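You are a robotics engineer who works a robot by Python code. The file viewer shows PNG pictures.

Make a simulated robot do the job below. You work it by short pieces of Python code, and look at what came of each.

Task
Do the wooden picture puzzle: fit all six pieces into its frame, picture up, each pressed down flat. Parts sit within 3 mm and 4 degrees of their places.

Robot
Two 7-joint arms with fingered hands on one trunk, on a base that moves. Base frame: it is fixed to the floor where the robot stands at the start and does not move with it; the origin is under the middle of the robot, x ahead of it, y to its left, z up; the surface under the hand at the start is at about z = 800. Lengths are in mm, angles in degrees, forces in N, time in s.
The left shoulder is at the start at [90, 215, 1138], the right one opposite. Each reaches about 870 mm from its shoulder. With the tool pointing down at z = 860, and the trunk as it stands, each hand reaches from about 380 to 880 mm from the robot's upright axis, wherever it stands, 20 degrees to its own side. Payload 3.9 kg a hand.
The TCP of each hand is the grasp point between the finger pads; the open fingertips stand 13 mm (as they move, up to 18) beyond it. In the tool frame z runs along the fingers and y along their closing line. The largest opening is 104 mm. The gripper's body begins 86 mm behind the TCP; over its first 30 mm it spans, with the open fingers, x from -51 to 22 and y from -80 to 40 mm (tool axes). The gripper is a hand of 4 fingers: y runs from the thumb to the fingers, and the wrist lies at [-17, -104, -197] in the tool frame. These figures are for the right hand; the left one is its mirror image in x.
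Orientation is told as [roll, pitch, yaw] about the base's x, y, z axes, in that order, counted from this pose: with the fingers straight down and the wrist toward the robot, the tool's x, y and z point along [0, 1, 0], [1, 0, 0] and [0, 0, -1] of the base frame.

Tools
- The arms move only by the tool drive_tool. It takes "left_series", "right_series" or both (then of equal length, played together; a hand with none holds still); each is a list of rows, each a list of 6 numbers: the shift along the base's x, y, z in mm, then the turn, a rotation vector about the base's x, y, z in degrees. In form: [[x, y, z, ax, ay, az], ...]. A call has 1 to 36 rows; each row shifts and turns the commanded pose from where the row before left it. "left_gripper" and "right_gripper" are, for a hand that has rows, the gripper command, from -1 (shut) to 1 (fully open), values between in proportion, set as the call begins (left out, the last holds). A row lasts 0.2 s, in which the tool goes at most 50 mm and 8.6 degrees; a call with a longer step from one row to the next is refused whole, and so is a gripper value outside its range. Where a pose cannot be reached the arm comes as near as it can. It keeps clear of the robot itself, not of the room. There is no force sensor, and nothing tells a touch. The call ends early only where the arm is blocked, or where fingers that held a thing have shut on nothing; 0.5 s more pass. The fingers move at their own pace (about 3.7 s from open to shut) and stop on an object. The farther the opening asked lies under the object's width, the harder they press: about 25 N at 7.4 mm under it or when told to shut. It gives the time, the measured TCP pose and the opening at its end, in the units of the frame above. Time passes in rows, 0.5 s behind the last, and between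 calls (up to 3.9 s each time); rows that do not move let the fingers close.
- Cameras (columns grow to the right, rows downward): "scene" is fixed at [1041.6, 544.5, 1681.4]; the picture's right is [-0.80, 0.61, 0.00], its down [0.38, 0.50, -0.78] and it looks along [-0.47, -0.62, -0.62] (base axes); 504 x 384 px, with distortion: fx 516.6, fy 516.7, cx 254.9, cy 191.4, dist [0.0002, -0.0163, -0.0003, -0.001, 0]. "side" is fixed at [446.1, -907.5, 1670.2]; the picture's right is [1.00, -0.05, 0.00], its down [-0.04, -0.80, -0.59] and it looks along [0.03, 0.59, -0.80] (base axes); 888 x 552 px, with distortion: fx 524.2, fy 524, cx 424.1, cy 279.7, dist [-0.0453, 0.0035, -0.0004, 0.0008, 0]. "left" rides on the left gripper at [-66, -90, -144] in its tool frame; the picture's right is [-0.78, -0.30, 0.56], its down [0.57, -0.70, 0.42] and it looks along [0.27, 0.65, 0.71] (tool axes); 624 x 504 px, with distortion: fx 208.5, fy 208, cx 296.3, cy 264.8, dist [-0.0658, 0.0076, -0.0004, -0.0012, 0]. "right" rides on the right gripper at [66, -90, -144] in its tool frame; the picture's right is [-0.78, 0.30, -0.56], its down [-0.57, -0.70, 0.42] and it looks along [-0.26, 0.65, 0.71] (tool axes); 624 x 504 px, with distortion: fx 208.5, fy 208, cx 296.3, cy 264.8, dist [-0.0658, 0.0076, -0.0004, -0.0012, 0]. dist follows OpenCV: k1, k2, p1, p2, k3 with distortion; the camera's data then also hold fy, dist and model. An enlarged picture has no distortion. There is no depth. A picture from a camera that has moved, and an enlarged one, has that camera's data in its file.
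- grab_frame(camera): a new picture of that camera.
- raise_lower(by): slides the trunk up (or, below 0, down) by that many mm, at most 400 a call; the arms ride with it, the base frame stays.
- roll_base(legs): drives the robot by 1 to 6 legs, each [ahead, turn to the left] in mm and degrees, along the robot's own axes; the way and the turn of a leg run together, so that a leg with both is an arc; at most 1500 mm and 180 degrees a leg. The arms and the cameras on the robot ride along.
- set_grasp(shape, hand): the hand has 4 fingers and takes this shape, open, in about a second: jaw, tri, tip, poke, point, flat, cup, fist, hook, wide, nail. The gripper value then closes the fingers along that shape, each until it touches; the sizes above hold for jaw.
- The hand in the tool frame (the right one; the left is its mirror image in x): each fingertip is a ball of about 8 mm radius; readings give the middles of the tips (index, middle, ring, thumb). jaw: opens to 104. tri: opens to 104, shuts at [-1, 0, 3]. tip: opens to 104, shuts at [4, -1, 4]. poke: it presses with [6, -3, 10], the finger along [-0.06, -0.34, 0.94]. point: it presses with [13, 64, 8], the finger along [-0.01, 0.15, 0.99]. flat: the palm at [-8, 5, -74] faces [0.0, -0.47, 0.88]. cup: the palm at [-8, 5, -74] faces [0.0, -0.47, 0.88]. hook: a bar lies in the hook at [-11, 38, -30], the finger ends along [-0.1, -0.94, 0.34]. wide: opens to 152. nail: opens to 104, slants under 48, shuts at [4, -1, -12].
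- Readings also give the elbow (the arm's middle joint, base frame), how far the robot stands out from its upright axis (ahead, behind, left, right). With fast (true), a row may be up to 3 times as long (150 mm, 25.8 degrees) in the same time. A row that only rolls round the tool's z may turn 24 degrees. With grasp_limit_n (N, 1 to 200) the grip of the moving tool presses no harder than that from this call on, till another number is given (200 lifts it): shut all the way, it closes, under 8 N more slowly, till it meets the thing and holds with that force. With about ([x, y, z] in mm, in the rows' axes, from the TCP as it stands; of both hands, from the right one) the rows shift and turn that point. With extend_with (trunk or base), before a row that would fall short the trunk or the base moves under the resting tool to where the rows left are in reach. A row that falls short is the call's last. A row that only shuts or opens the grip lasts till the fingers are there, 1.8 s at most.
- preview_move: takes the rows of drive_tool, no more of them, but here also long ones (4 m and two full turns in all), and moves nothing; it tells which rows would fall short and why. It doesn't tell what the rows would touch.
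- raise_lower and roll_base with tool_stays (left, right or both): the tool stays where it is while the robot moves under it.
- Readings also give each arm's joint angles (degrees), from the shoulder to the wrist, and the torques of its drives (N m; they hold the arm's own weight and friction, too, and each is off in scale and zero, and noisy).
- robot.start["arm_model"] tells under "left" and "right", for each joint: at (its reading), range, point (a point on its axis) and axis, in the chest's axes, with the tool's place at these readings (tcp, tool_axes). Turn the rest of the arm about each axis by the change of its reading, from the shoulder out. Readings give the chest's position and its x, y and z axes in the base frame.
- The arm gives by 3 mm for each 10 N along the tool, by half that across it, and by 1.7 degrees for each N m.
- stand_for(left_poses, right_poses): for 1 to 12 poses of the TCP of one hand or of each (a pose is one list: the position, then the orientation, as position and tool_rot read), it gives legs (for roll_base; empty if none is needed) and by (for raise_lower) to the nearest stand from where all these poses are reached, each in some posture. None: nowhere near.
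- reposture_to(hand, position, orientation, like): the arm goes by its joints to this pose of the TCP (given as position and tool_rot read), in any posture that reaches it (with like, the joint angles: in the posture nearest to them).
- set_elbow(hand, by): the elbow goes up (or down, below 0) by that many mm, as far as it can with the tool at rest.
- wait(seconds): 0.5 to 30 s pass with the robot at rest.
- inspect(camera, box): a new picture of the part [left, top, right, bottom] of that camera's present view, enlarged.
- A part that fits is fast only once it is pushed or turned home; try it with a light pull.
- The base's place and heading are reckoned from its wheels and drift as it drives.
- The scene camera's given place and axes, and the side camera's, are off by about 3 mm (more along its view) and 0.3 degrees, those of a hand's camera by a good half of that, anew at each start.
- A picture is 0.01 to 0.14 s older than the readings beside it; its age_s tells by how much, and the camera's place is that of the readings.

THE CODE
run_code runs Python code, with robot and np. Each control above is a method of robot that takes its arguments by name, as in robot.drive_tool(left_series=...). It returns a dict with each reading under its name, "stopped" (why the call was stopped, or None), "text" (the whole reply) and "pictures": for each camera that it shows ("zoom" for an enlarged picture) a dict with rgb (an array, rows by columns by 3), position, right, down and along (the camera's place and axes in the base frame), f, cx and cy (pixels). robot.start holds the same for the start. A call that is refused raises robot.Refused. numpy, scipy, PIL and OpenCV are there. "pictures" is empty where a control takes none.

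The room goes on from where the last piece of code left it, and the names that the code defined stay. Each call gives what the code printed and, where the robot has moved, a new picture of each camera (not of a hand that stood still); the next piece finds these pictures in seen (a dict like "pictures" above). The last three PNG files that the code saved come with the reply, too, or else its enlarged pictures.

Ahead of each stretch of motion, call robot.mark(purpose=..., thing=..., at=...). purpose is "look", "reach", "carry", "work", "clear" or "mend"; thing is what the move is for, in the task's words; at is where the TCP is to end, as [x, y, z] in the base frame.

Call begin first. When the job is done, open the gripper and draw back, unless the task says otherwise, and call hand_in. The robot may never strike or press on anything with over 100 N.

Request:
begin()

```text
The code runs in /workdir/runs/start0.
t: 0.0
left_position: [579.6, -53.0, 1129.4]
left_tool_rot: [-0.1, 0.0, -0.1]
left_grip_width: 103.8
left_shape: jaw
left_fingertips: [[-12.1, 58.5, 2.3], [11.2, 60.1, 4.4], [34.1, 59.5, 0.1], [-0.3, -58.9, 0.5]]
left_joint angles: [105.7, 40.3, -65.5, 77.7, -104.7, 89.3, -120.6]
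left_joint torques: [15.67, 4.92, 7.31, -3.25, -0.14, -0.32, -0.12]
left_elbow: [355.9, 274.0, 1243.1]
right_position: [386.6, -467.6, 1089.3]
right_tool_rot: [0.0, 0.0, 0.0]
right_grip_width: 103.6
right_shape: jaw
right_fingertips: [[11.9, 58.0, 3.3], [-10.9, 60.5, 4.2], [-35.7, 58.6, -0.2], [0.2, -59.8, 0.8]]
right_joint angles: [-16.8, 69.0, 57.8, 129.0, 85.4, -98.8, 18.0]
right_joint torques: [5.4, 11.68, 6.34, 0.94, -0.64, 0.64, -0.02]
right_elbow: [33.9, -501.3, 1034.9]
trunk travel left (down, up): [-566.0, 374.0]
robot x, y, heading: [0.9, 4.3, -0.0]
stands out: [658.0, 235.0, 344.0, 566.0]
chest position: [0.0, -0.1, 1113.2]
chest axes: [[1.0, 0.0, -0.0002], [0.0, 1.0, 0.0002], [0.0002, -0.0002, 1.0]]
at 0 s; pictures: scene, right, left, side
```

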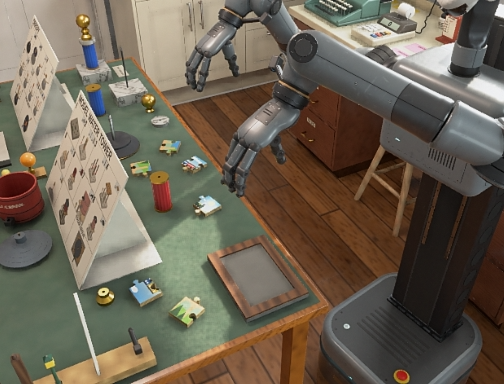

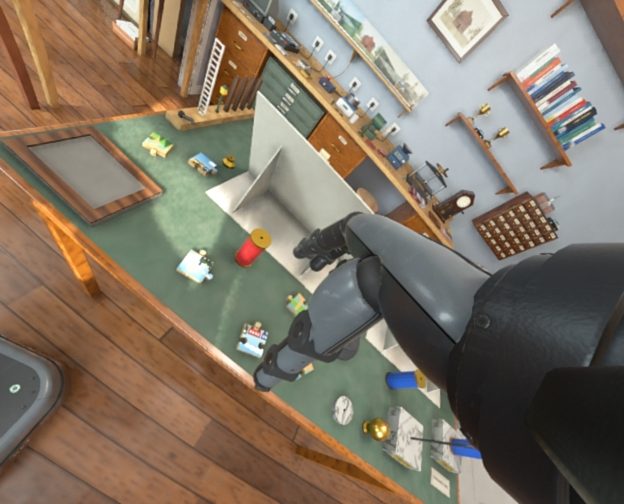

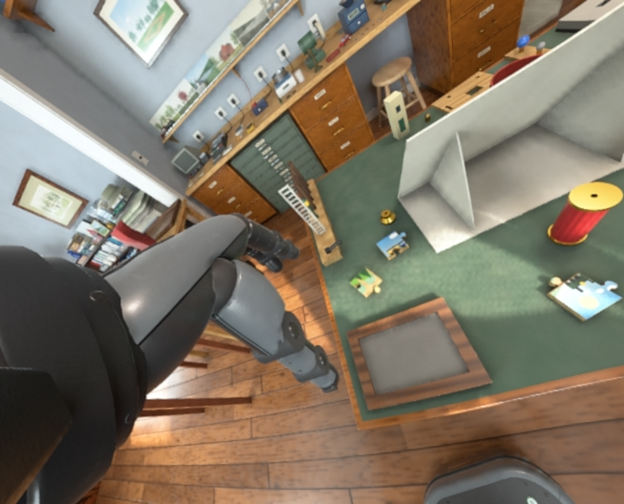

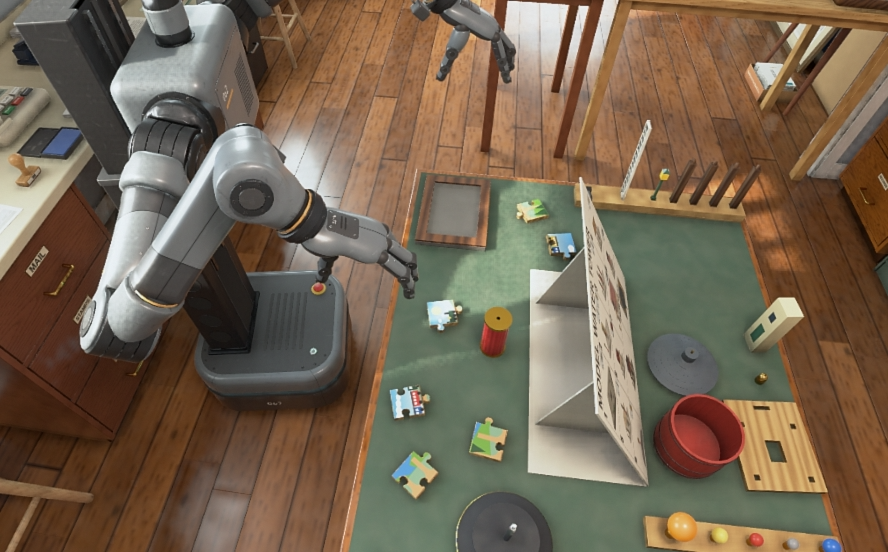

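```python
print(robot.start.keys())
for k,v in robot.start['pictures'].items():
    print(k,{a:(b if a!='rgb' else b.shape) for a,b in v.items()})
print(robot.start['arm_model'])
r=robot.inspect(camera='side',box=[380,160,600,340])
print(r['text'])
print({a:(b if a!='rgb' else b.shape) for a,b in r['pictures']['zoom'].items()})
r2=robot.inspect(camera='side',box=[370,360,540,510])
```

```text
dict_keys(['stopped', 'text', 't', 'left_position', 'left_tool_rot', 'left_grip_width', 'left_shape', 'left_fingertips', 'left_joint angles', 'left_joint torques', 'left_elbow', 'right_position', 'right_tool_rot', 'right_grip_width', 'right_shape', 'right_fingertips', 'right_joint angles', 'right_joint torques', 'right_elbow', 'trunk travel left (down, up)', 'robot x, y, heading', 'stands out', 'chest position', 'chest axes', 'pictures', 'arm_model'])
scene {'position': array([1041.6,  544.5, 1681.4]), 'right': array([-0.7959,  0.6054,  0.    ]), 'down': array([ 0.3767,  0.4952, -0.7829]), 'along': array([-0.474 , -0.6231, -0.6222]), 'f': 516.6, 'cx': 254.9, 'cy': 191.4, 'fy': 516.7, 'dist': array([ 0.0002, -0.0163, -0.0003, -0.001 ,  0.    ]), 'model': 'radial', 'age_s': 0.018, 'rgb': (384, 504, 3)}
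right {'position': array([ 297.5, -401.7, 1232.4]), 'right': array([ 0.2966, -0.7751,  0.5579]), 'down': array([-0.7015, -0.5732, -0.4234]), 'along': array([ 0.6479, -0.2658, -0.7138]), 'f': 208.5, 'cx': 296.3, 'cy': 264.8, 'fy': 208.0, 'dist': array([-0.0658,  0.0076, -0.0004, -0.0012,  0.    ]), 'model': 'radial', 'age_s': 0.034, 'rgb': (504, 624, 3)}
left {'position': array([ 491.6, -119.2, 1273.2]), 'right': array([-0.2946, -0.776 , -0.5578]), 'down': array([-0.7017,  0.5718, -0.425 ]), 'along': array([ 0.6487,  0.2662, -0.713 ]), 'f': 208.5, 'cx': 296.3, 'cy': 264.8, 'fy': 208.0, 'dist': array([-0.0658,  0.0076, -0.0004, -0.0012,  0.    ]), 'model': 'radial', 'age_s': 0.023, 'rgb': (504, 624, 3)}
side {'position': array([ 446.1, -907.5, 1670.2]), 'right': array([ 0.9989, -0.0476,  0.    ]), 'down': array([-0.0383, -0.8034, -0.5942]), 'along': array([ 0.0283,  0.5935, -0.8043]), 'f': 524.2, 'cx': 424.1, 'cy': 279.7, 'fy': 524.0, 'dist': array([-0.0453,  0.0035, -0.0004,  0.0008,  0.    ]), 'model': 'radial', 'age_s': 0.045, 'rgb': (552, 888, 3)}
{'left': {'at': [105.7, 40.32, -65.46, 77.73, -104.68, 89.31, -120.65], 'range': [[-66.0, 170.0], [-23.0, 147.0], [-147.0, 147.0], [2.0, 144.0], [-164.0, 164.0], [-115.0, 115.0], [-172.0, 172.0]], 'point': [[69.8, 153.7, 0.1], [89.6, 215.5, 25.0], [166.4, 241.7, 55.7], [352.5, 274.6, 134.1], [422.0, 195.6, 175.4], [475.8, -35.2, 212.4], [508.9, -35.2, 168.5]], 'axis': [[0.0, -0.9554, -0.2954], [-0.2708, -0.2844, 0.9197], [-0.8853, -0.3018, -0.3539], [0.4034, -0.1193, -0.9072], [-0.4144, 0.8601, -0.2973], [0.6869, 0.51, 0.5178], [-0.6019, 0.0, 0.7986]], 'slides': [False, False, False, False, False, False, False], 'tcp': [580.2, -52.0, 15.9], 'tool_axes': [[-0.0001, 1.0, -0.0002], [1.0, 0.0001, 0.0001], [0.0001, -0.0002, -1.0]]},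 'right': {'at': [-16.84, 69.03, 57.78, 128.99, 85.37, -98.76, 17.99], 'range': [[-66.0, 170.0], [-23.0, 147.0], [-147.0, 147.0], [2.0, 144.0], [-164.0, 164.0], [-115.0, 115.0], [-172.0, 172.0]], 'point': [[69.8, -153.4, 0.1], [63.9, -222.6, 1.0], [48.4, -302.9, -27.9], [33.1, -501.0, -76.9], [114.0, -495.8, 2.0], [281.9, -483.6, 172.7], [315.0, -483.6, 128.8]], 'axis': [[0.0, -0.9553, 0.2957], [-0.9572, 0.0857, 0.2766], [-0.1789, -0.926, -0.3325], [-0.6884, -0.1236, 0.7148], [0.659, 0.3053, 0.6874], [0.2467, -0.9511, 0.186], [0.6019, 0.0, -0.7985]], 'slides': [False, False, False, False, False, False, False], 'tcp': [386.4, -466.8, -23.8], 'tool_axes': [[0.0, 1.0, -0.0001], [1.0, 0.0, 0.0001], [0.0001, -0.0001, -1.0]]}}
3.03 times; it has an f, cx and cy of its own
{'position': array([ 446.1, -907.5, 1670.2]), 'right': array([ 0.9989, -0.0476,  0.    ]), 'down': array([-0.0383, -0.8034, -0.5942]), 'along': array([ 0.0283,  0.5935, -0.8043]), 'f': 1589.4, 'cx': 242.6, 'cy': 365.2, 'age_s': 0.045, 'rgb': (549, 888, 3)}
at 0 s; pictures: 002_zoom.png, 003_zoom.png
```

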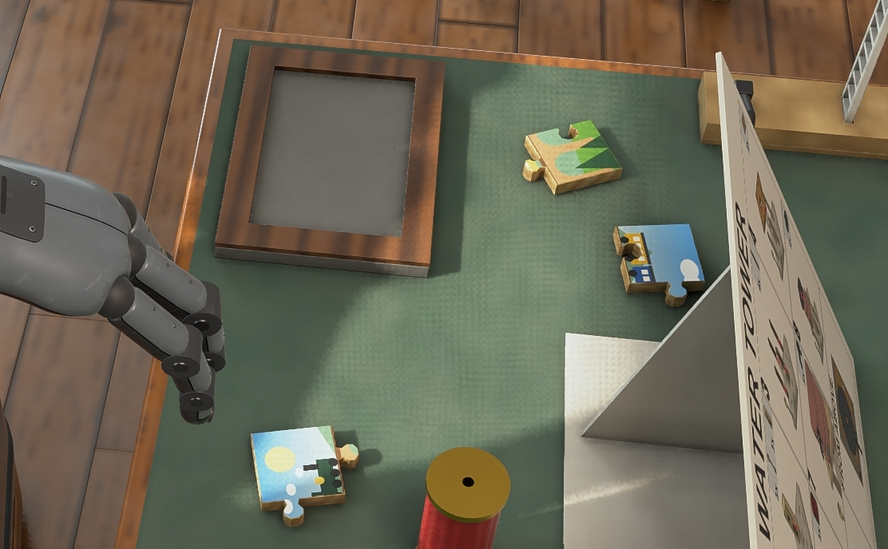

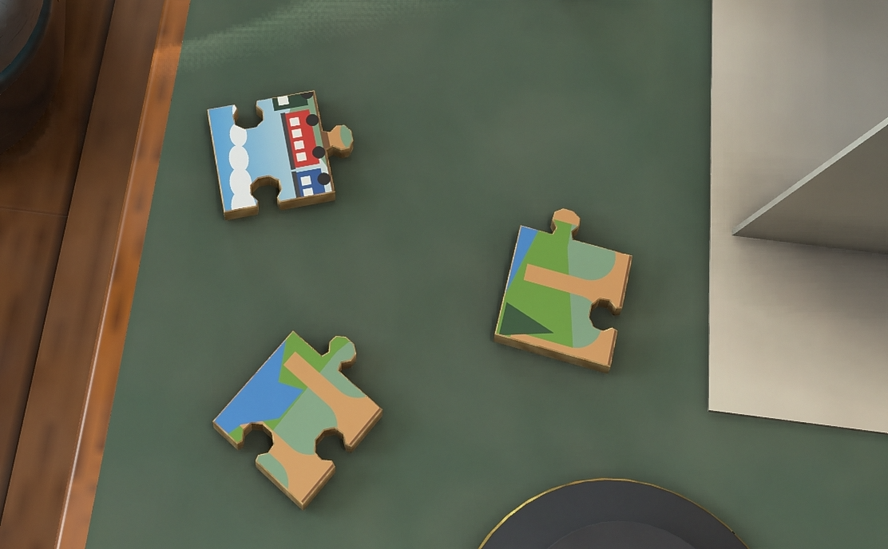

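```python
import cv2, pickle
from PIL import Image
from scipy.spatial.transform import Rotation as Rot
def proj(c,P):
    P=np.asarray(P,float); d=P-c['position']
    x=d@c['right']; y=d@c['down']; z=d@c['along']
    x=x/z;y=y/z
    if 'dist' in c and c['dist'] is not None:
        k1,k2,p1,p2,k3=c['dist']; r2=x*x+y*y; rad=1+k1*r2+k2*r2**2+k3*r2**3
        x,y=x*rad+2*p1*x*y+p2*(r2+2*x*x), y*rad+p1*(r2+2*y*y)+2*p2*x*y
    return np.stack([c['cx']+c['f']*x,c['cy']+c.get('fy',c['f'])*y],-1)
def ray(c,uv):
    uv=np.asarray(uv,float).reshape(-1,2)
    K=np.array([[c['f'],0,c['cx']],[0,c.get('fy',c['f']),c['cy']],[0,0,1]])
    if 'dist' in c and c['dist'] is not None:
        n=cv2.undistortPointsIter(uv.reshape(-1,1,2),K,np.array(c['dist']),None,None,(3,100,1e-9)).reshape(-1,2)
    else: n=(uv-K[:2,2])/np.array([K[0,0],K[1,1]])
    d=n[:,:1]*c['right']+n[:,1:]*c['down']+c['along']
    return d/np.linalg.norm(d,axis=1,keepdims=True)
def onz(c,uv,z):
    d=ray(c,uv); t=(z-c['position'][2])/d[:,2]
    return c['position']+d*t[:,None]
def tri(obs):
    A=np.zeros((3,3));b=np.zeros(3)
    for c,uv in obs:
        d=ray(c,uv)[0];M=np.eye(3)-np.outer(d,d);A+=M;b+=M@c['position']
    P=np.linalg.solve(A,b)
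    res=[np.linalg.norm(np.cross(P-c['position'],ray(c,uv)[0])) for c,uv in obs]
    return P,res
def ortho(c,cx,cy,z,half=60,s=6):
    # view from above: right=+x, up=+y
    n=int(2*half*s)
    xs=cx+(np.arange(n)-n/2)/s; ys=cy-(np.arange(n)-n/2)/s
    X,Y=np.meshgrid(xs,ys); uv=proj(c,np.stack([X,Y,np.full_like(X,z)],-1)).astype(np.float32)
    return cv2.remap(np.ascontiguousarray(c['rgb']),uv[...,0],uv[...,1],cv2.INTER_CUBIC)
def save(n,a): Image.fromarray(np.asarray(a).astype(np.uint8)).save(n)
cur={k:v for k,v in robot.start['pictures'].items()}
def zoom_at(cam,P,mag=6,c=None):
    c=c or robot.grab_frame(camera=cam)['pictures'][cam]
    H,W=c['rgb'].shape[:2]
    u,v=proj(c,P); w=W/mag/2;h=H/mag/2
    u=min(max(u,w),W-w);v=min(max(v,h),H-h)
    return robot.inspect(camera=cam,box=[int(round(u-w)),int(round(v-h)),int(round(u+w)),int(round(v+h))])['pictures']['zoom']
S=cur['side']
guess={'frame':(454,210),'A':(532,209),'B':(561,245),'C':(443,313),'D':(408,402),'E':(489,440),'F':(415,473)}
G={k:onz(S,v,810)[0] for k,v in guess.items()}
print(G)
Z={}
for k in G:
    for cam in ['side','scene']:
        Z[k,cam]=zoom_at(cam,G[k],6 if k!='frame' or cam=='side' else 4.2)
save('a.png',np.vstack([np.hstack([Z[k,'scene']['rgb'][:370,:500] for k in ks]) for ks in ['ABC','DEF']]))
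save('b.png',Z['frame','side']['rgb']);save('c.png',cv2.resize(Z['frame','scene']['rgb'],None,fx=2,fy=2,interpolation=cv2.INTER_CUBIC))
```

```text
{'frame': array([553.32797843, -79.90258764, 810.        ]), 'A': array([730.69050516, -84.90317311, 810.        ]), 'B': array([ 774.94064512, -194.05853911,  810.        ]), 'C': array([ 509.31717141, -355.14504416,  810.        ]), 'D': array([ 435.63807328, -536.4574859 ,  810.        ]), 'E': array([ 568.74544444, -610.71236924,  810.        ]), 'F': array([ 443.1717569 , -659.10119641,  810.        ])}
at 0 s; pictures: a.png, b.png, c.png
```

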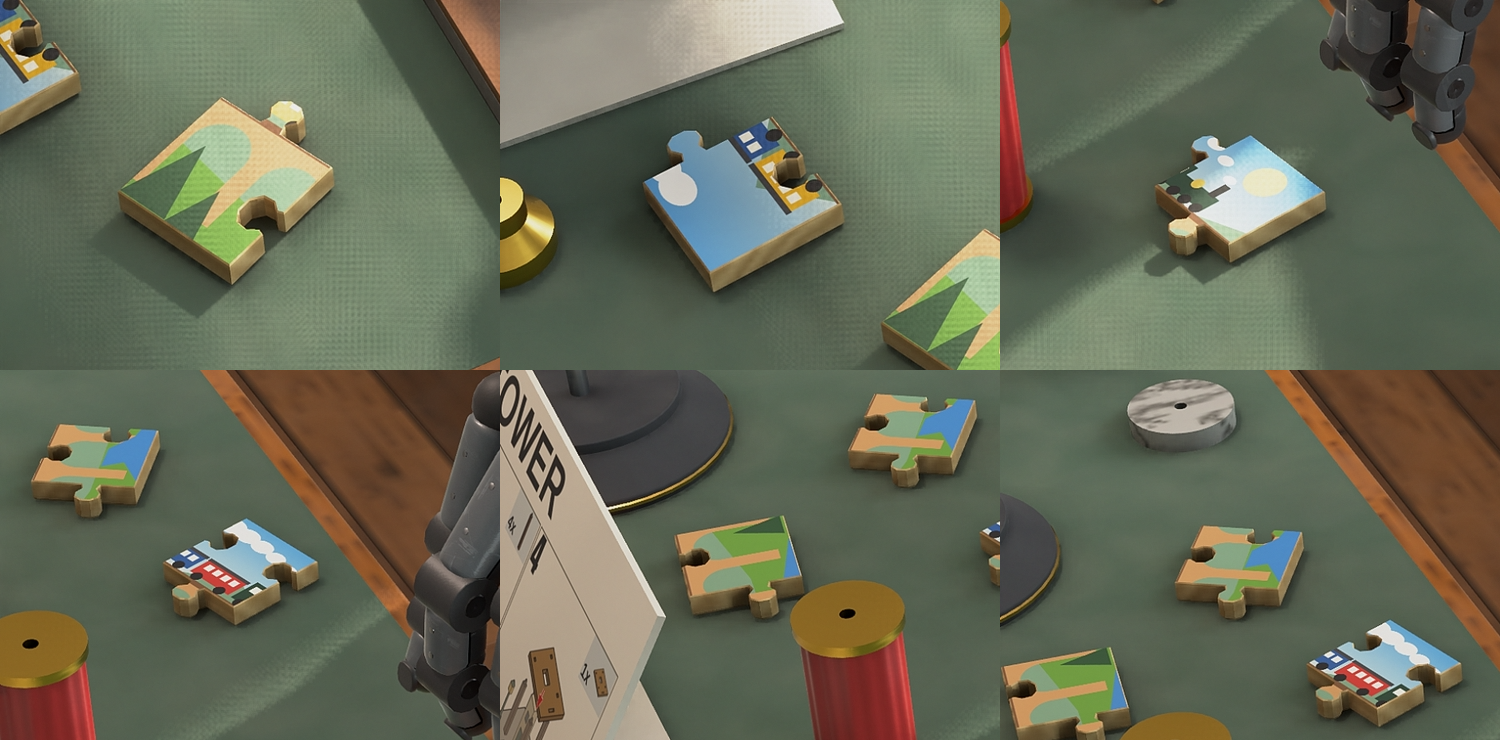

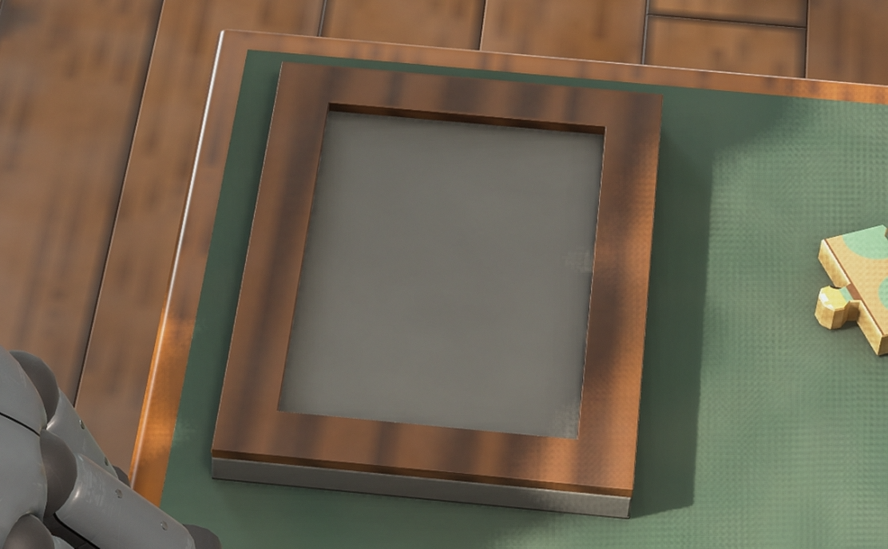

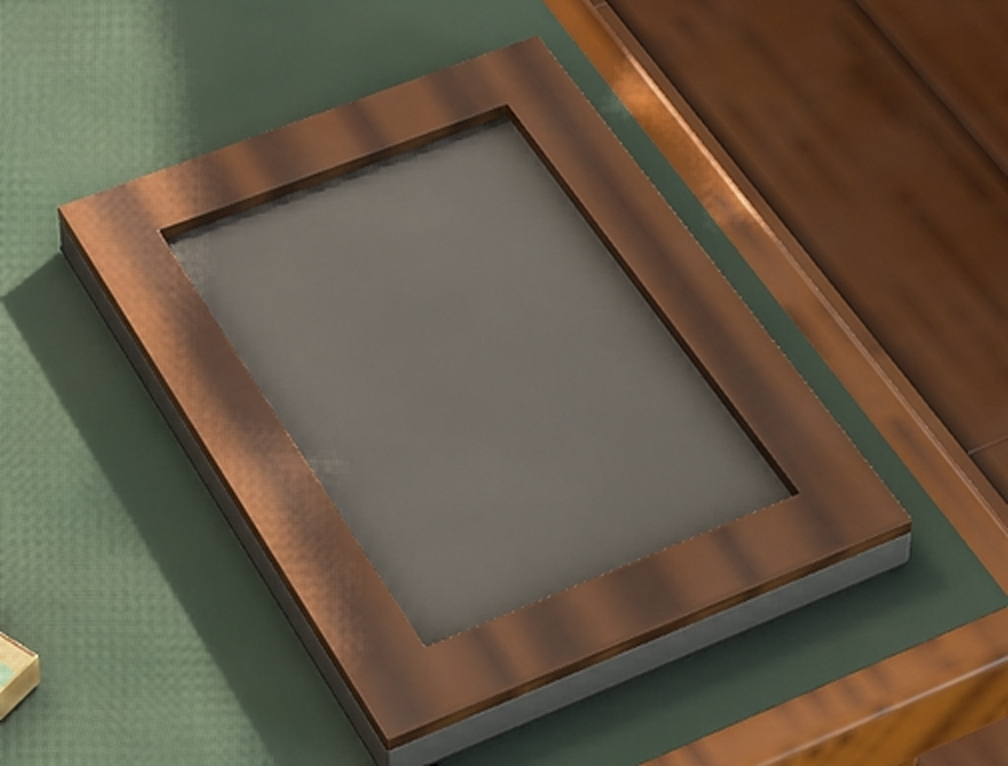

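```python
np.set_printoptions(precision=2,suppress=True,linewidth=160)
fs=Z['frame','side'];fc=Z['frame','scene']
h=lambda p:((p[0]+.5)/2-.5,(p[1]+.5)/2-.5)
pairs={'i-+':((329,102),(799,493)),'i++':((606,127),(428,646)),'i+-':((578,438),(160,230)),'i--':((278,410),(508,104)),
'o-+':((281,62),(912,521)),'o++':((663,95),(388,741)),'o+-':((632,490),(58,209)),'o--':((211,450),(541,37)),'b+-':((629,517),(61,251))}
for k,(a,b) in pairs.items(): print(k,*tri([(fs,a),(fc,h(b))]))
save('a.png',np.vstack([np.hstack([Z[k,'side']['rgb'][75:475,194:694] for k in ks]) for ks in ['ABC','DEF']]))
```

```text
i-+ [517.45   4.51 819.84] [np.float64(3.1949730138456394), np.float64(3.194973013845599)]
i++ [624.36 -13.86 819.71] [np.float64(2.46124792254117), np.float64(2.461247922541116)]
i+- [ 596.45 -173.5   819.5 ] [np.float64(2.7002419131372504), np.float64(2.7002419131374773)]
i-- [ 489.2  -155.14  819.28] [np.float64(2.9862585276642877), np.float64(2.9862585276643334)]
o-+ [499.89  28.8  819.27] [np.float64(3.374489773472887), np.float64(3.374489773472956)]
o++ [649.21   3.38 819.37] [np.float64(2.727951638819276), np.float64(2.727951638819358)]
o+- [ 613.57 -198.03  818.45] [np.float64(3.043018968183297), np.float64(3.0430189681833313)]
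o-- [ 464.06 -172.2   818.27] [np.float64(2.850003352252118), np.float64(2.8500033522521657)]
b+- [ 614.06 -197.42  802.62] [np.float64(3.0418742046104343), np.float64(3.0418742046106546)]
at 0 s; pictures: a.png
```

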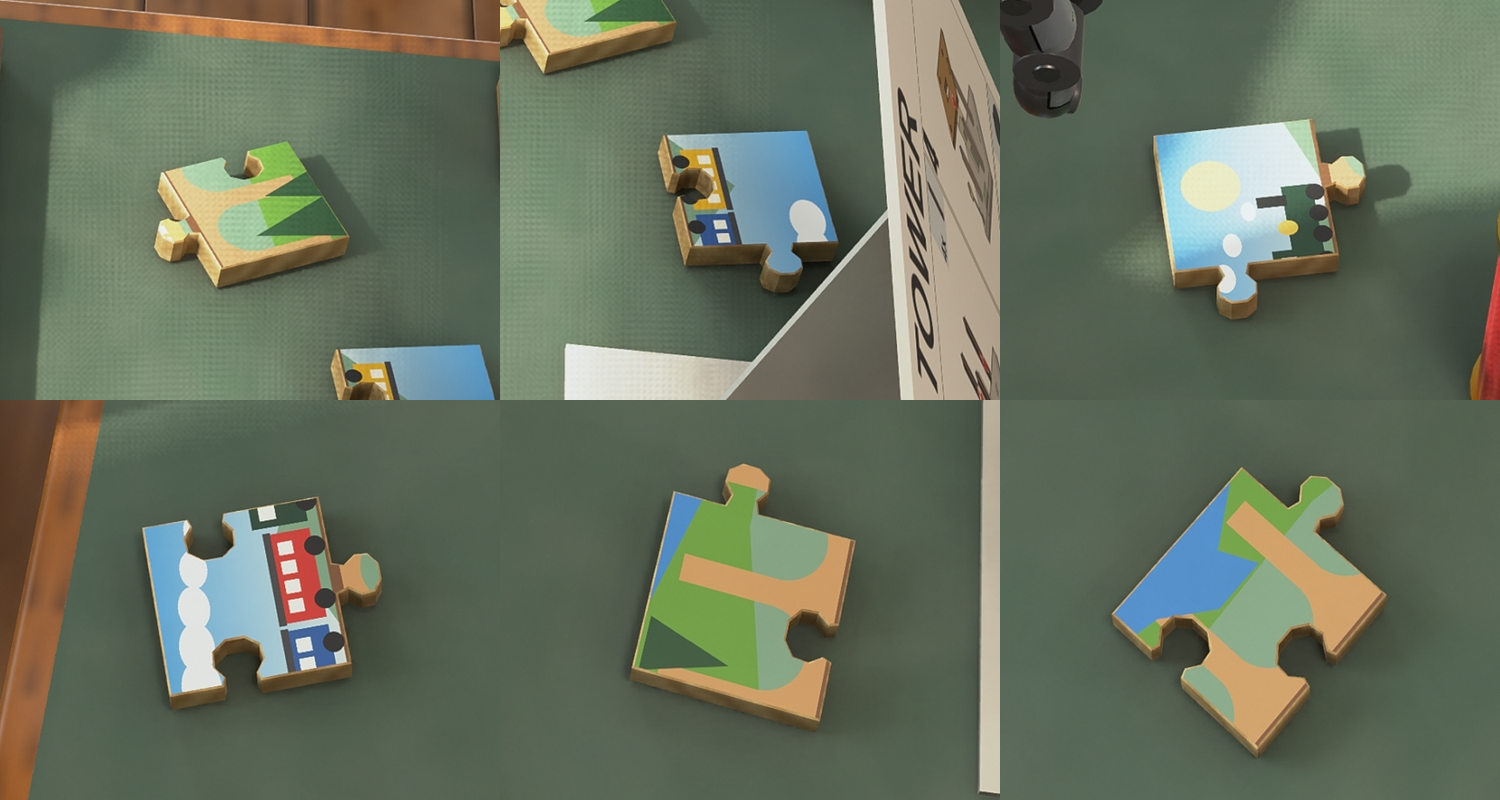

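```python
for k in G:
    for cam in ['left','right']:
        c=cur[cam];u,v=proj(c,G[k])
        if 10<u<614 and 10<v<494 and (G[k]-c['position'])@c['along']>100:
            Z[k,cam]=zoom_at(cam,G[k],6 if k!='frame' else 3.6); print(k,cam,u,v, Z[k,cam]['position'],Z[k,cam]['along'])
save('a.png',np.hstack([Z['frame','left']['rgb'][:500],Z['frame','right']['rgb'][:500]]))
save('b.png',np.vstack([np.hstack([Z[k,'right']['rgb'][52:452,62:562] for k in ks]) for ks in ['ABC','DEF']]))
save('c.png',np.hstack([Z[k,'left']['rgb'][52:452,62:620] for k in 'ABC']))
```

```text
frame left 407.12765320632553 357.67059764315854 [ 491.6 -119.2 1273.2] [ 0.65  0.27 -0.71]
frame right 88.8864233551474 171.25762087422012 [ 297.5 -401.7 1232.4] [ 0.65 -0.27 -0.71]
A left 363.72068965157354 285.10368175582187 [ 491.6 -119.2 1273.2] [ 0.65  0.27 -0.71]
A right 155.7599012731054 143.03701125329613 [ 297.5 -401.7 1232.4] [ 0.65 -0.27 -0.71]
B left 392.9966354205389 246.236126691823 [ 491.6 -119.2 1273.2] [ 0.65  0.27 -0.71]
B right 203.07925128086436 164.55348321658087 [ 297.5 -401.7 1232.4] [ 0.65 -0.27 -0.71]
C left 582.541340213791 297.0748580078993 [ 491.6 -119.2 1273.2] [ 0.65  0.27 -0.71]
C right 195.52759943386263 266.49645234940994 [ 297.5 -401.7 1232.4] [ 0.65 -0.27 -0.71]
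D right 252.68797044576365 341.4554106058598 [ 297.5 -401.7 1232.4] [ 0.65 -0.27 -0.71]
E right 298.94284097206554 306.98008032174664 [ 297.5 -401.7 1232.4] [ 0.65 -0.27 -0.71]
F right 299.3636481030489 363.67327942084347 [ 297.5 -401.7 1232.4] [ 0.65 -0.27 -0.71]
at 0 s; pictures: a.png, b.png, c.png
```

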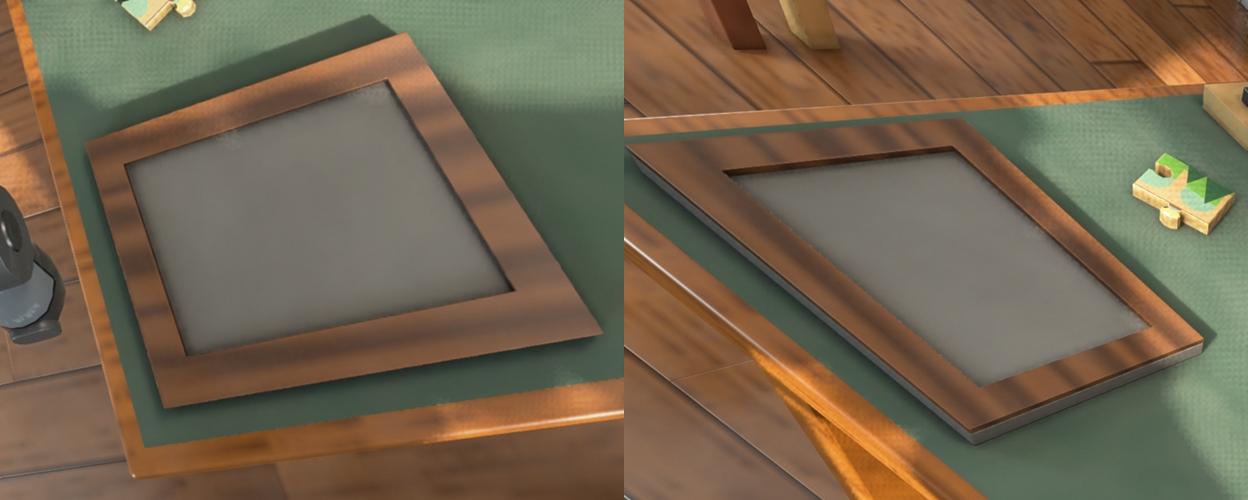

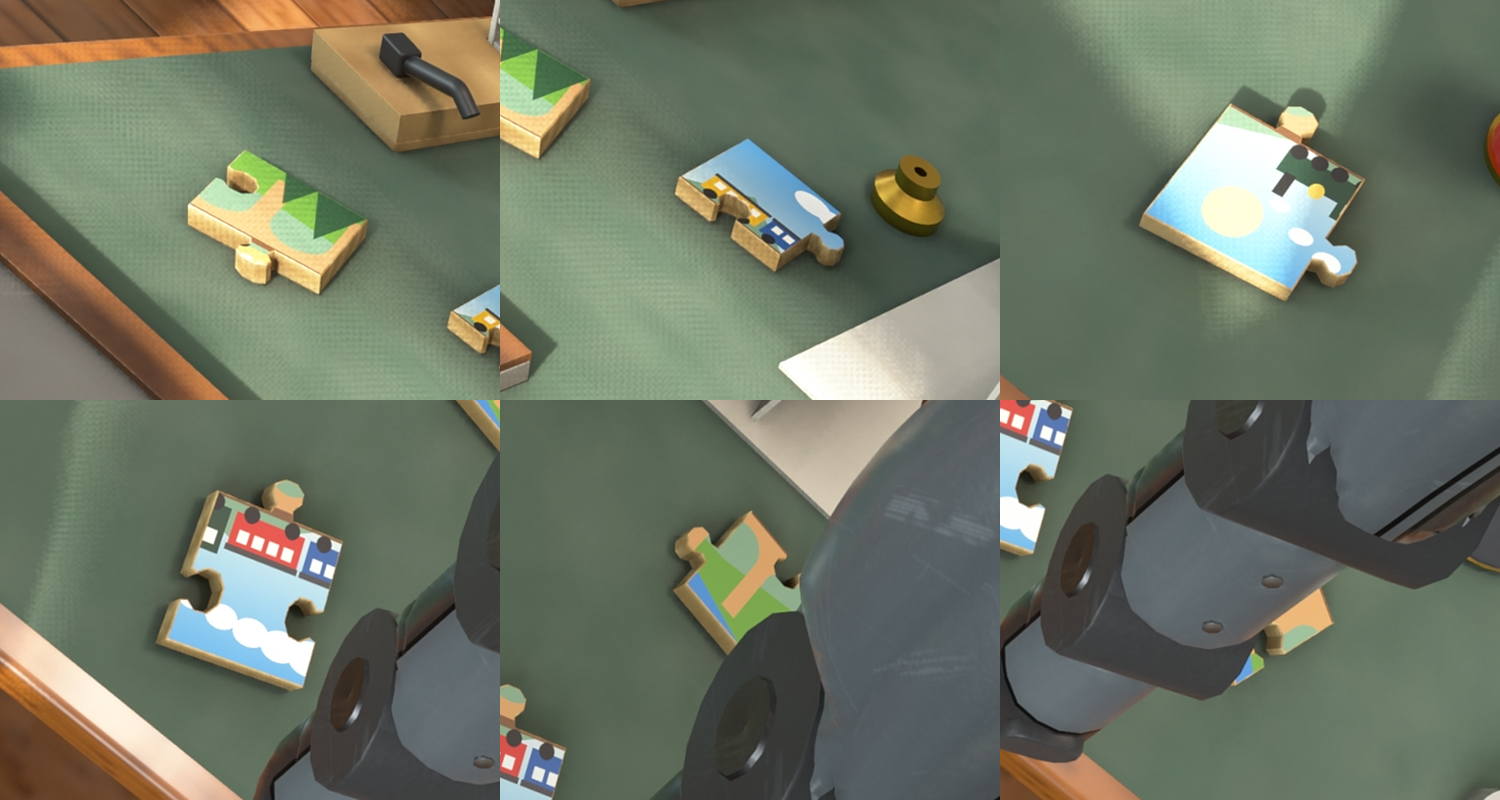

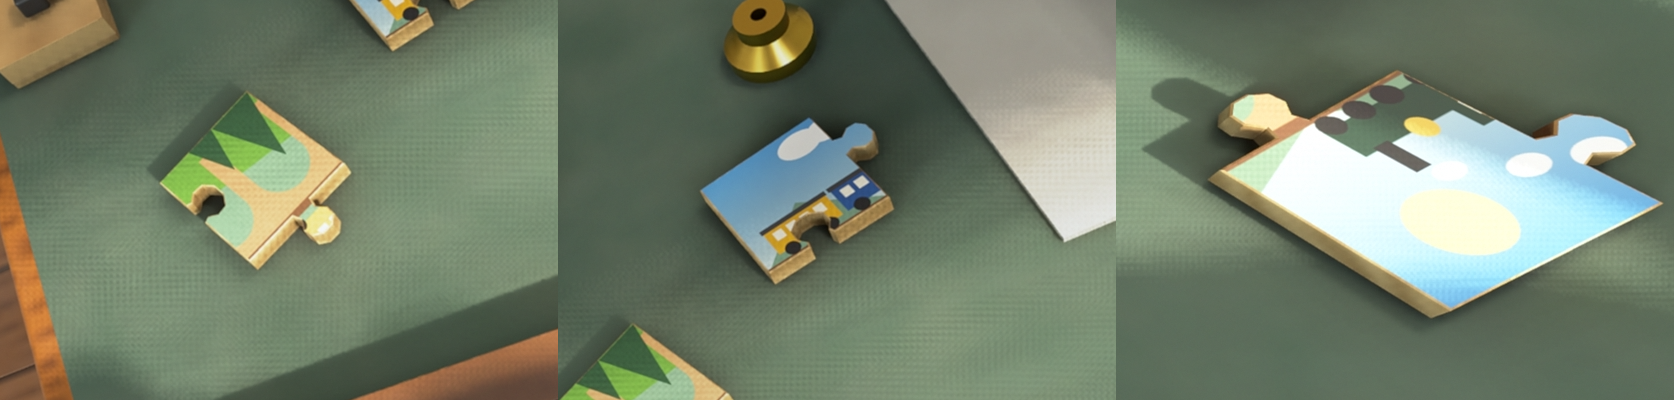

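```python
from scipy.optimize import least_squares
OBS=[]
def add(k,cam,off,tile,d):
    for n,p in d.items(): OBS.append((k,cam,n,np.array(p,float)-tile+np.array(off)))
o=(194,75)
add('A','side',o,(0,0),dict(TR=(162,171),BR=(288,141),BL=(348,236),TL=(221,268)))
add('B','side',o,(500,0),dict(BL=(665,136),TL=(807,131),TR=(838,241),BR=(690,248)))
add('C','side',o,(1000,0),dict(TR=(1153,136),BR=(1311,119),BL=(1338,253),TL=(1175,272)))
add('D','side',o,(0,400),dict(TR=(142,528),BR=(318,497),BL=(351,662),TL=(170,696)))
add('E','side',o,(500,400),dict(BL=(674,491),TL=(855,540),TR=(820,720),BR=(632,667)))
add('F','side',o,(1000,400),dict(BL=(1242,467),TL=(1386,595),TR=(1257,749),BR=(1112,613)))
o=(0,0)
add('A','scene',o,(0,0),dict(TL=(222,97),TR=(333,168),BR=(231,265),BL=(119,191)))
add('B','scene',o,(500,0),dict(TR=(643,183),BR=(773,117),BL=(844,203),TL=(712,273)))
add('C','scene',o,(1000,0),dict(TL=(1250,135),TR=(1326,193),BR=(1230,245),BL=(1156,185)))
add('D','scene',o,(0,370),dict(TR=(319,566),BR=(237,608),BL=(163,558),TL=(246,518)))
add('E','scene',o,(500,370),dict(TR=(675,531),BR=(785,516),BL=(803,574),TL=(691,596)))
add('F','scene',o,(1000,370),dict(TR=(1204,526),BR=(1304,531),BL=(1280,590),TL=(1176,583)))
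o=(62,52)
add('A','right',o,(0,0),dict(TR=(188,203),BR=(245,150),BL=(368,219),TL=(320,276)))
add('B','right',o,(500,0),dict(BL=(677,177),TL=(748,139),TR=(842,214),BR=(779,255)))
add('C','right',o,(1000,0),dict(TR=(1143,212),BR=(1231,103),BL=(1365,177),TL=(1290,287)))
add('D','right',o,(0,400),dict(TR=(166,640),BR=(218,490),BL=(343,540),TL=(304,683)))
add('E','right',o,(500,400),dict(BL=(684,581),TL=(751,511)))
add('A','left',o,(0,0),dict(BR=(160,183),BL=(247,91),TL=(346,162),TR=(251,260)))
add('B','left',o,(558,0),dict(TL=(700,191),TR=(810,118),BR=(888,193),BL=(772,271)))
add('C','left',o,(1116,0),dict(BR=(1216,171),BL=(1399,70),TL=(1662,203),TR=(1450,309)))
add('frame','left',(0,0),(0,0),{'i++':(124,164),'i+-':(388,79),'i--':(516,291),'i-+':(187,356),'o++':(86,145),'o+-':(406,32),'o--':(604,334),'o-+':(164,408)})
add('frame','right',(0,0),(624,0),{'i-+':(722,170),'i++':(954,146),'i+-':(1152,326),'i--':(982,387),'o-+':(626,146),'o++':(964,118),'o+-':(1203,339),'o--':(973,432)})
for n,(a,b) in pairs.items():
    if n[0]!='b':
        OBS.append(('frame','side',n,np.array(a,float)));OBS.append(('frame','scene',n,np.array(h(b))))
def corr(c,d):
    # d: shift (camera axes) and rotation (camera axes, deg)
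    R=np.stack([c['right'],c['down'],c['along']],1)
    U,_,Vt=np.linalg.svd(R);R=U@Vt
    R2=R@Rot.from_rotvec(np.radians(d[3:6])).as_matrix()
    o=dict(c);o['position']=c['position']+R@d[:3];o['right'],o['down'],o['along']=R2.T
    return o
def R2(a): a=np.radians(a);return np.array([[np.cos(a),-np.sin(a)],[np.sin(a),np.cos(a)]])
CN=dict(TL=(-1,1),TR=(1,1),BR=(1,-1),BL=(-1,-1))
cams=['side','scene','left','right'];PK='ABCDEF'
def unpack(x):
    D={c:x[6*i:6*i+6] for i,c in enumerate(cams)}
    P={k:x[24+3*i:27+3*i] for i,k in enumerate(PK)}
    return D,P,x[42:45],x[45:]
def res(x):
    D,P,F,(zp,zf,hs,fw,fl,bw)=unpack(x);r=[]
    for k,cam,n,uv in OBS:
        if k=='frame':
            s=np.array([1 if n[1]=='+' else -1,1 if n[2]=='+' else -1])
            q=np.r_[F[:2]+R2(F[2])@(s*(np.array([fw,fl])+(bw if n[0]=='o' else 0))),zf]
        else: q=np.r_[P[k][:2]+R2(P[k][2])@(np.array(CN[n])*hs),zp]
        r+=list((proj(corr(Z[k,cam],D[cam]),q)-uv)/1.0)
    for c in cams:
        s=1 if c in('side','scene') else .55
        r+=list(D[c]/(s*np.array([2,2,3,.2,.2,.2])))
    return np.array(r)
a0=dict(A=110,B=-90,C=95,D=100,E=-105,F=-135)
x0=np.r_[np.zeros(24),np.concatenate([np.r_[G[k][:2],a0[k]] for k in PK]),557,-84,-10,812,819,27,54,81,21]
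sol=least_squares(res,x0,loss='soft_l1',f_scale=1.5)
D,P,F,ex=unpack(sol.x);print(D,P,F,ex,sep='\n');print(np.std(sol.fun[:-24]))
print(np.sqrt(np.diag(np.linalg.inv(sol.jac.T@sol.jac))))
```

```text
{'side': array([ 1.78, -1.14,  4.09, -0.1 ,  0.07,  0.09]), 'scene': array([-0.01,  0.12, -2.59,  0.05,  0.12,  0.07]), 'left': array([ 0.39,  0.35, -0.62, -0.15, -0.01, -0.08]), 'right': array([ 0.45,  0.32, -0.1 , -0.15, -0.01,  0.11])}
{'A': array([734.11, -92.69, 105.57]), 'B': array([ 777.36, -193.49,  -90.14]), 'C': array([ 510.44, -355.82,   94.33]), 'D': array([ 436.89, -536.49,   98.3 ]), 'E': array([ 569.26, -613.1 , -108.95]), 'F': array([ 445.2 , -661.  , -134.14])}
[557.34 -84.67 -10.11]
[813.66 818.57  26.42  54.26  81.02  21.27]
1.0672977082814532
[1.55 1.52 2.17 0.07 0.08 0.08 1.57 1.43 2.84 0.05 0.07 0.09 0.92 0.92 1.06 0.1  0.08 0.09 0.91 0.94 1.08 0.08 0.07 0.06 1.24 1.02 0.19 1.31 0.98 0.21 1.
 0.93 0.16 1.04 1.15 0.21 1.14 1.29 0.21 1.11 1.38 0.21 1.03 0.98 0.09 1.47 1.47 0.08 0.18 0.24 0.14]
at 0 s; pictures: none, as the robot has not moved
```

```python
def orthoP(c,pose,z,half=48,s=6,R=None):
    n=int(2*half*s)
    us=(np.arange(n)-n/2)/s; vs=-(np.arange(n)-n/2)/s
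    U,V=np.meshgrid(us,vs); q=np.stack([U,V],-1)@R2(pose[2]).T+pose[:2]
    uv=proj(c,np.concatenate([q,np.full_like(U,z)[...,None]],-1)).astype(np.float32)
    return cv2.remap(np.ascontiguousarray(c['rgb']),uv[...,0],uv[...,1],cv2.INTER_CUBIC)
def grid(im,half,s,step=10):
    im=im.copy();n=im.shape[0]
    for t in range(-int(half//step)*step,int(half)+1,step):
        for t2 in range(-int(half//step)*step,int(half)+1,step):
            cv2.circle(im,(int(n/2+t*s),int(n/2-t2*s)),1,(255,0,255),-1)
    return im
ims={k:grid(orthoP(corr(Z[k,'side'],D['side']),P[k],ex[0],48,6),48,6) for k in PK}
save('a.png',np.vstack([np.hstack([ims[k] for k in ks]) for ks in ['BDC','AFE']]))
ims={k:grid(orthoP(corr(Z[k,'scene'],D['scene']),P[k],ex[0],48,6),48,6) for k in PK}
save('b.png',np.vstack([np.hstack([ims[k] for k in ks]) for ks in ['BDC','AFE']]))
```

```text
at 0 s; pictures: a.png, b.png
```

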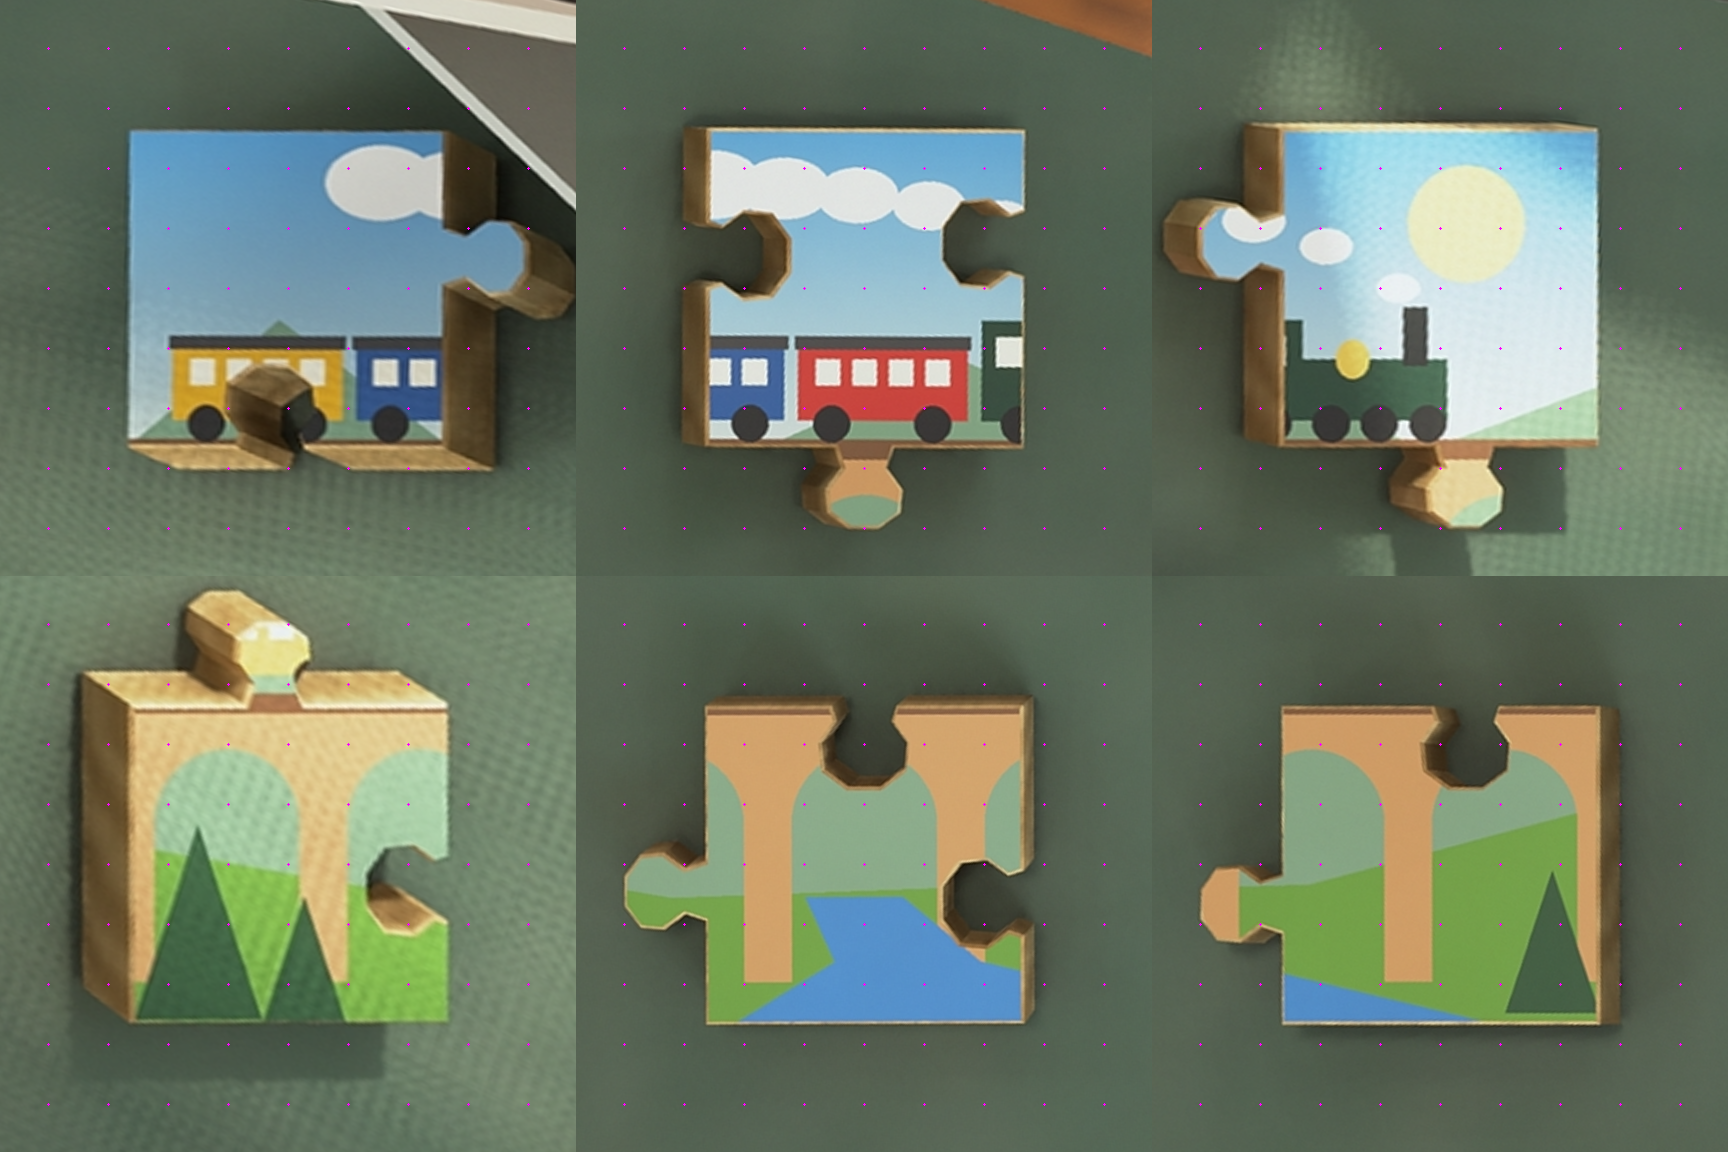

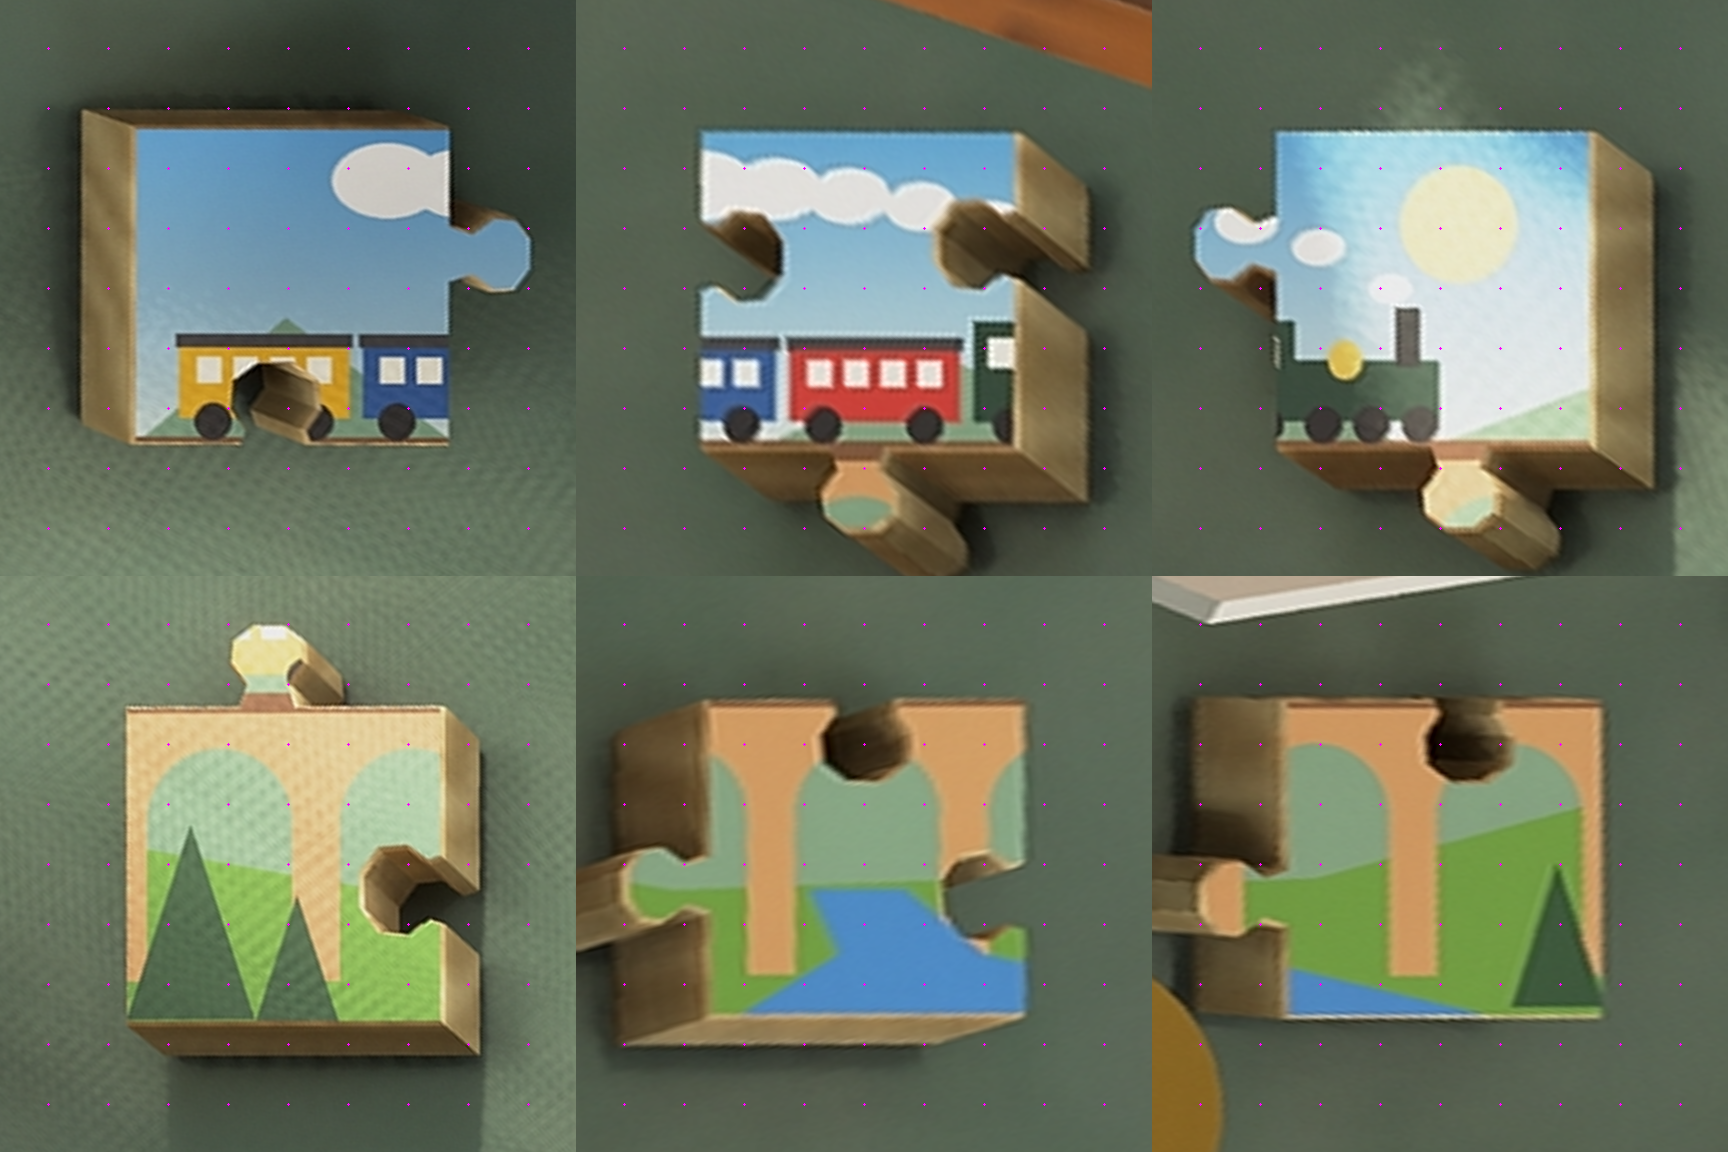

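```python
st=robot.start
z1=zoom_at('side',np.array(st['right_position'])+[0,0,40],2.6)
z2=zoom_at('scene',np.array(st['left_position'])+[0,0,40],3)
z3=zoom_at('side',np.array(st['left_position'])+[0,0,40],5)
save('a.png',np.vstack([z1['rgb'],z3['rgb']]));save('b.png',cv2.resize(z2['rgb'],None,fx=2,fy=2,interpolation=cv2.INTER_CUBIC))
z4=zoom_at('scene',[720,-330,900],1.7)
save('c.png',cv2.resize(z4['rgb'],None,fx=2,fy=2,interpolation=cv2.INTER_CUBIC))
Sd=corr(cur['side'],D['side']);Sc=corr(cur['scene'],D['scene']);Lc=corr(cur['left'],D['left']);Rc=corr(cur['right'],D['right'])
print('card top near',tri([(Sd,(581,178)),(Sc,(128,177))]))
print('card top far',tri([(Sd,(596,412)),(Sc,(82,90))]))
print('card base',onz(Sd,[(530,270),(529,472),(647,485)],804),onz(Sc,[(82,290),(162,262)],804))
print('red top',tri([(Sd,(498,318)),(Sc,(160,177))]))
print('brass',tri([(Lc,(388,213)),(Sc,(104,291))]))
```

```text
card top near (array([ 742.83, -262.9 , 1064.95]), [np.float64(0.25692755197946854), np.float64(0.2569275519791914)])
card top far (array([ 667.87, -670.66, 1065.5 ]), [np.float64(0.05192214158490496), np.float64(0.0519221415845957)])
card base [[ 700.58 -255.39  804.  ]
 [ 630.13 -664.56  804.  ]
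 [ 816.67 -696.4   804.  ]] [[ 885.31 -287.23  804.  ]
 [ 703.15 -254.81  804.  ]]
red top (array([ 599.06, -428.79,  900.83]), [np.float64(0.34309470435477546), np.float64(0.34309470435475065)])
brass (array([ 852.98, -236.36,  825.53]), [np.float64(0.708100618824336), np.float64(0.7081006188244794)])
at 0 s; pictures: a.png, b.png, c.png
```

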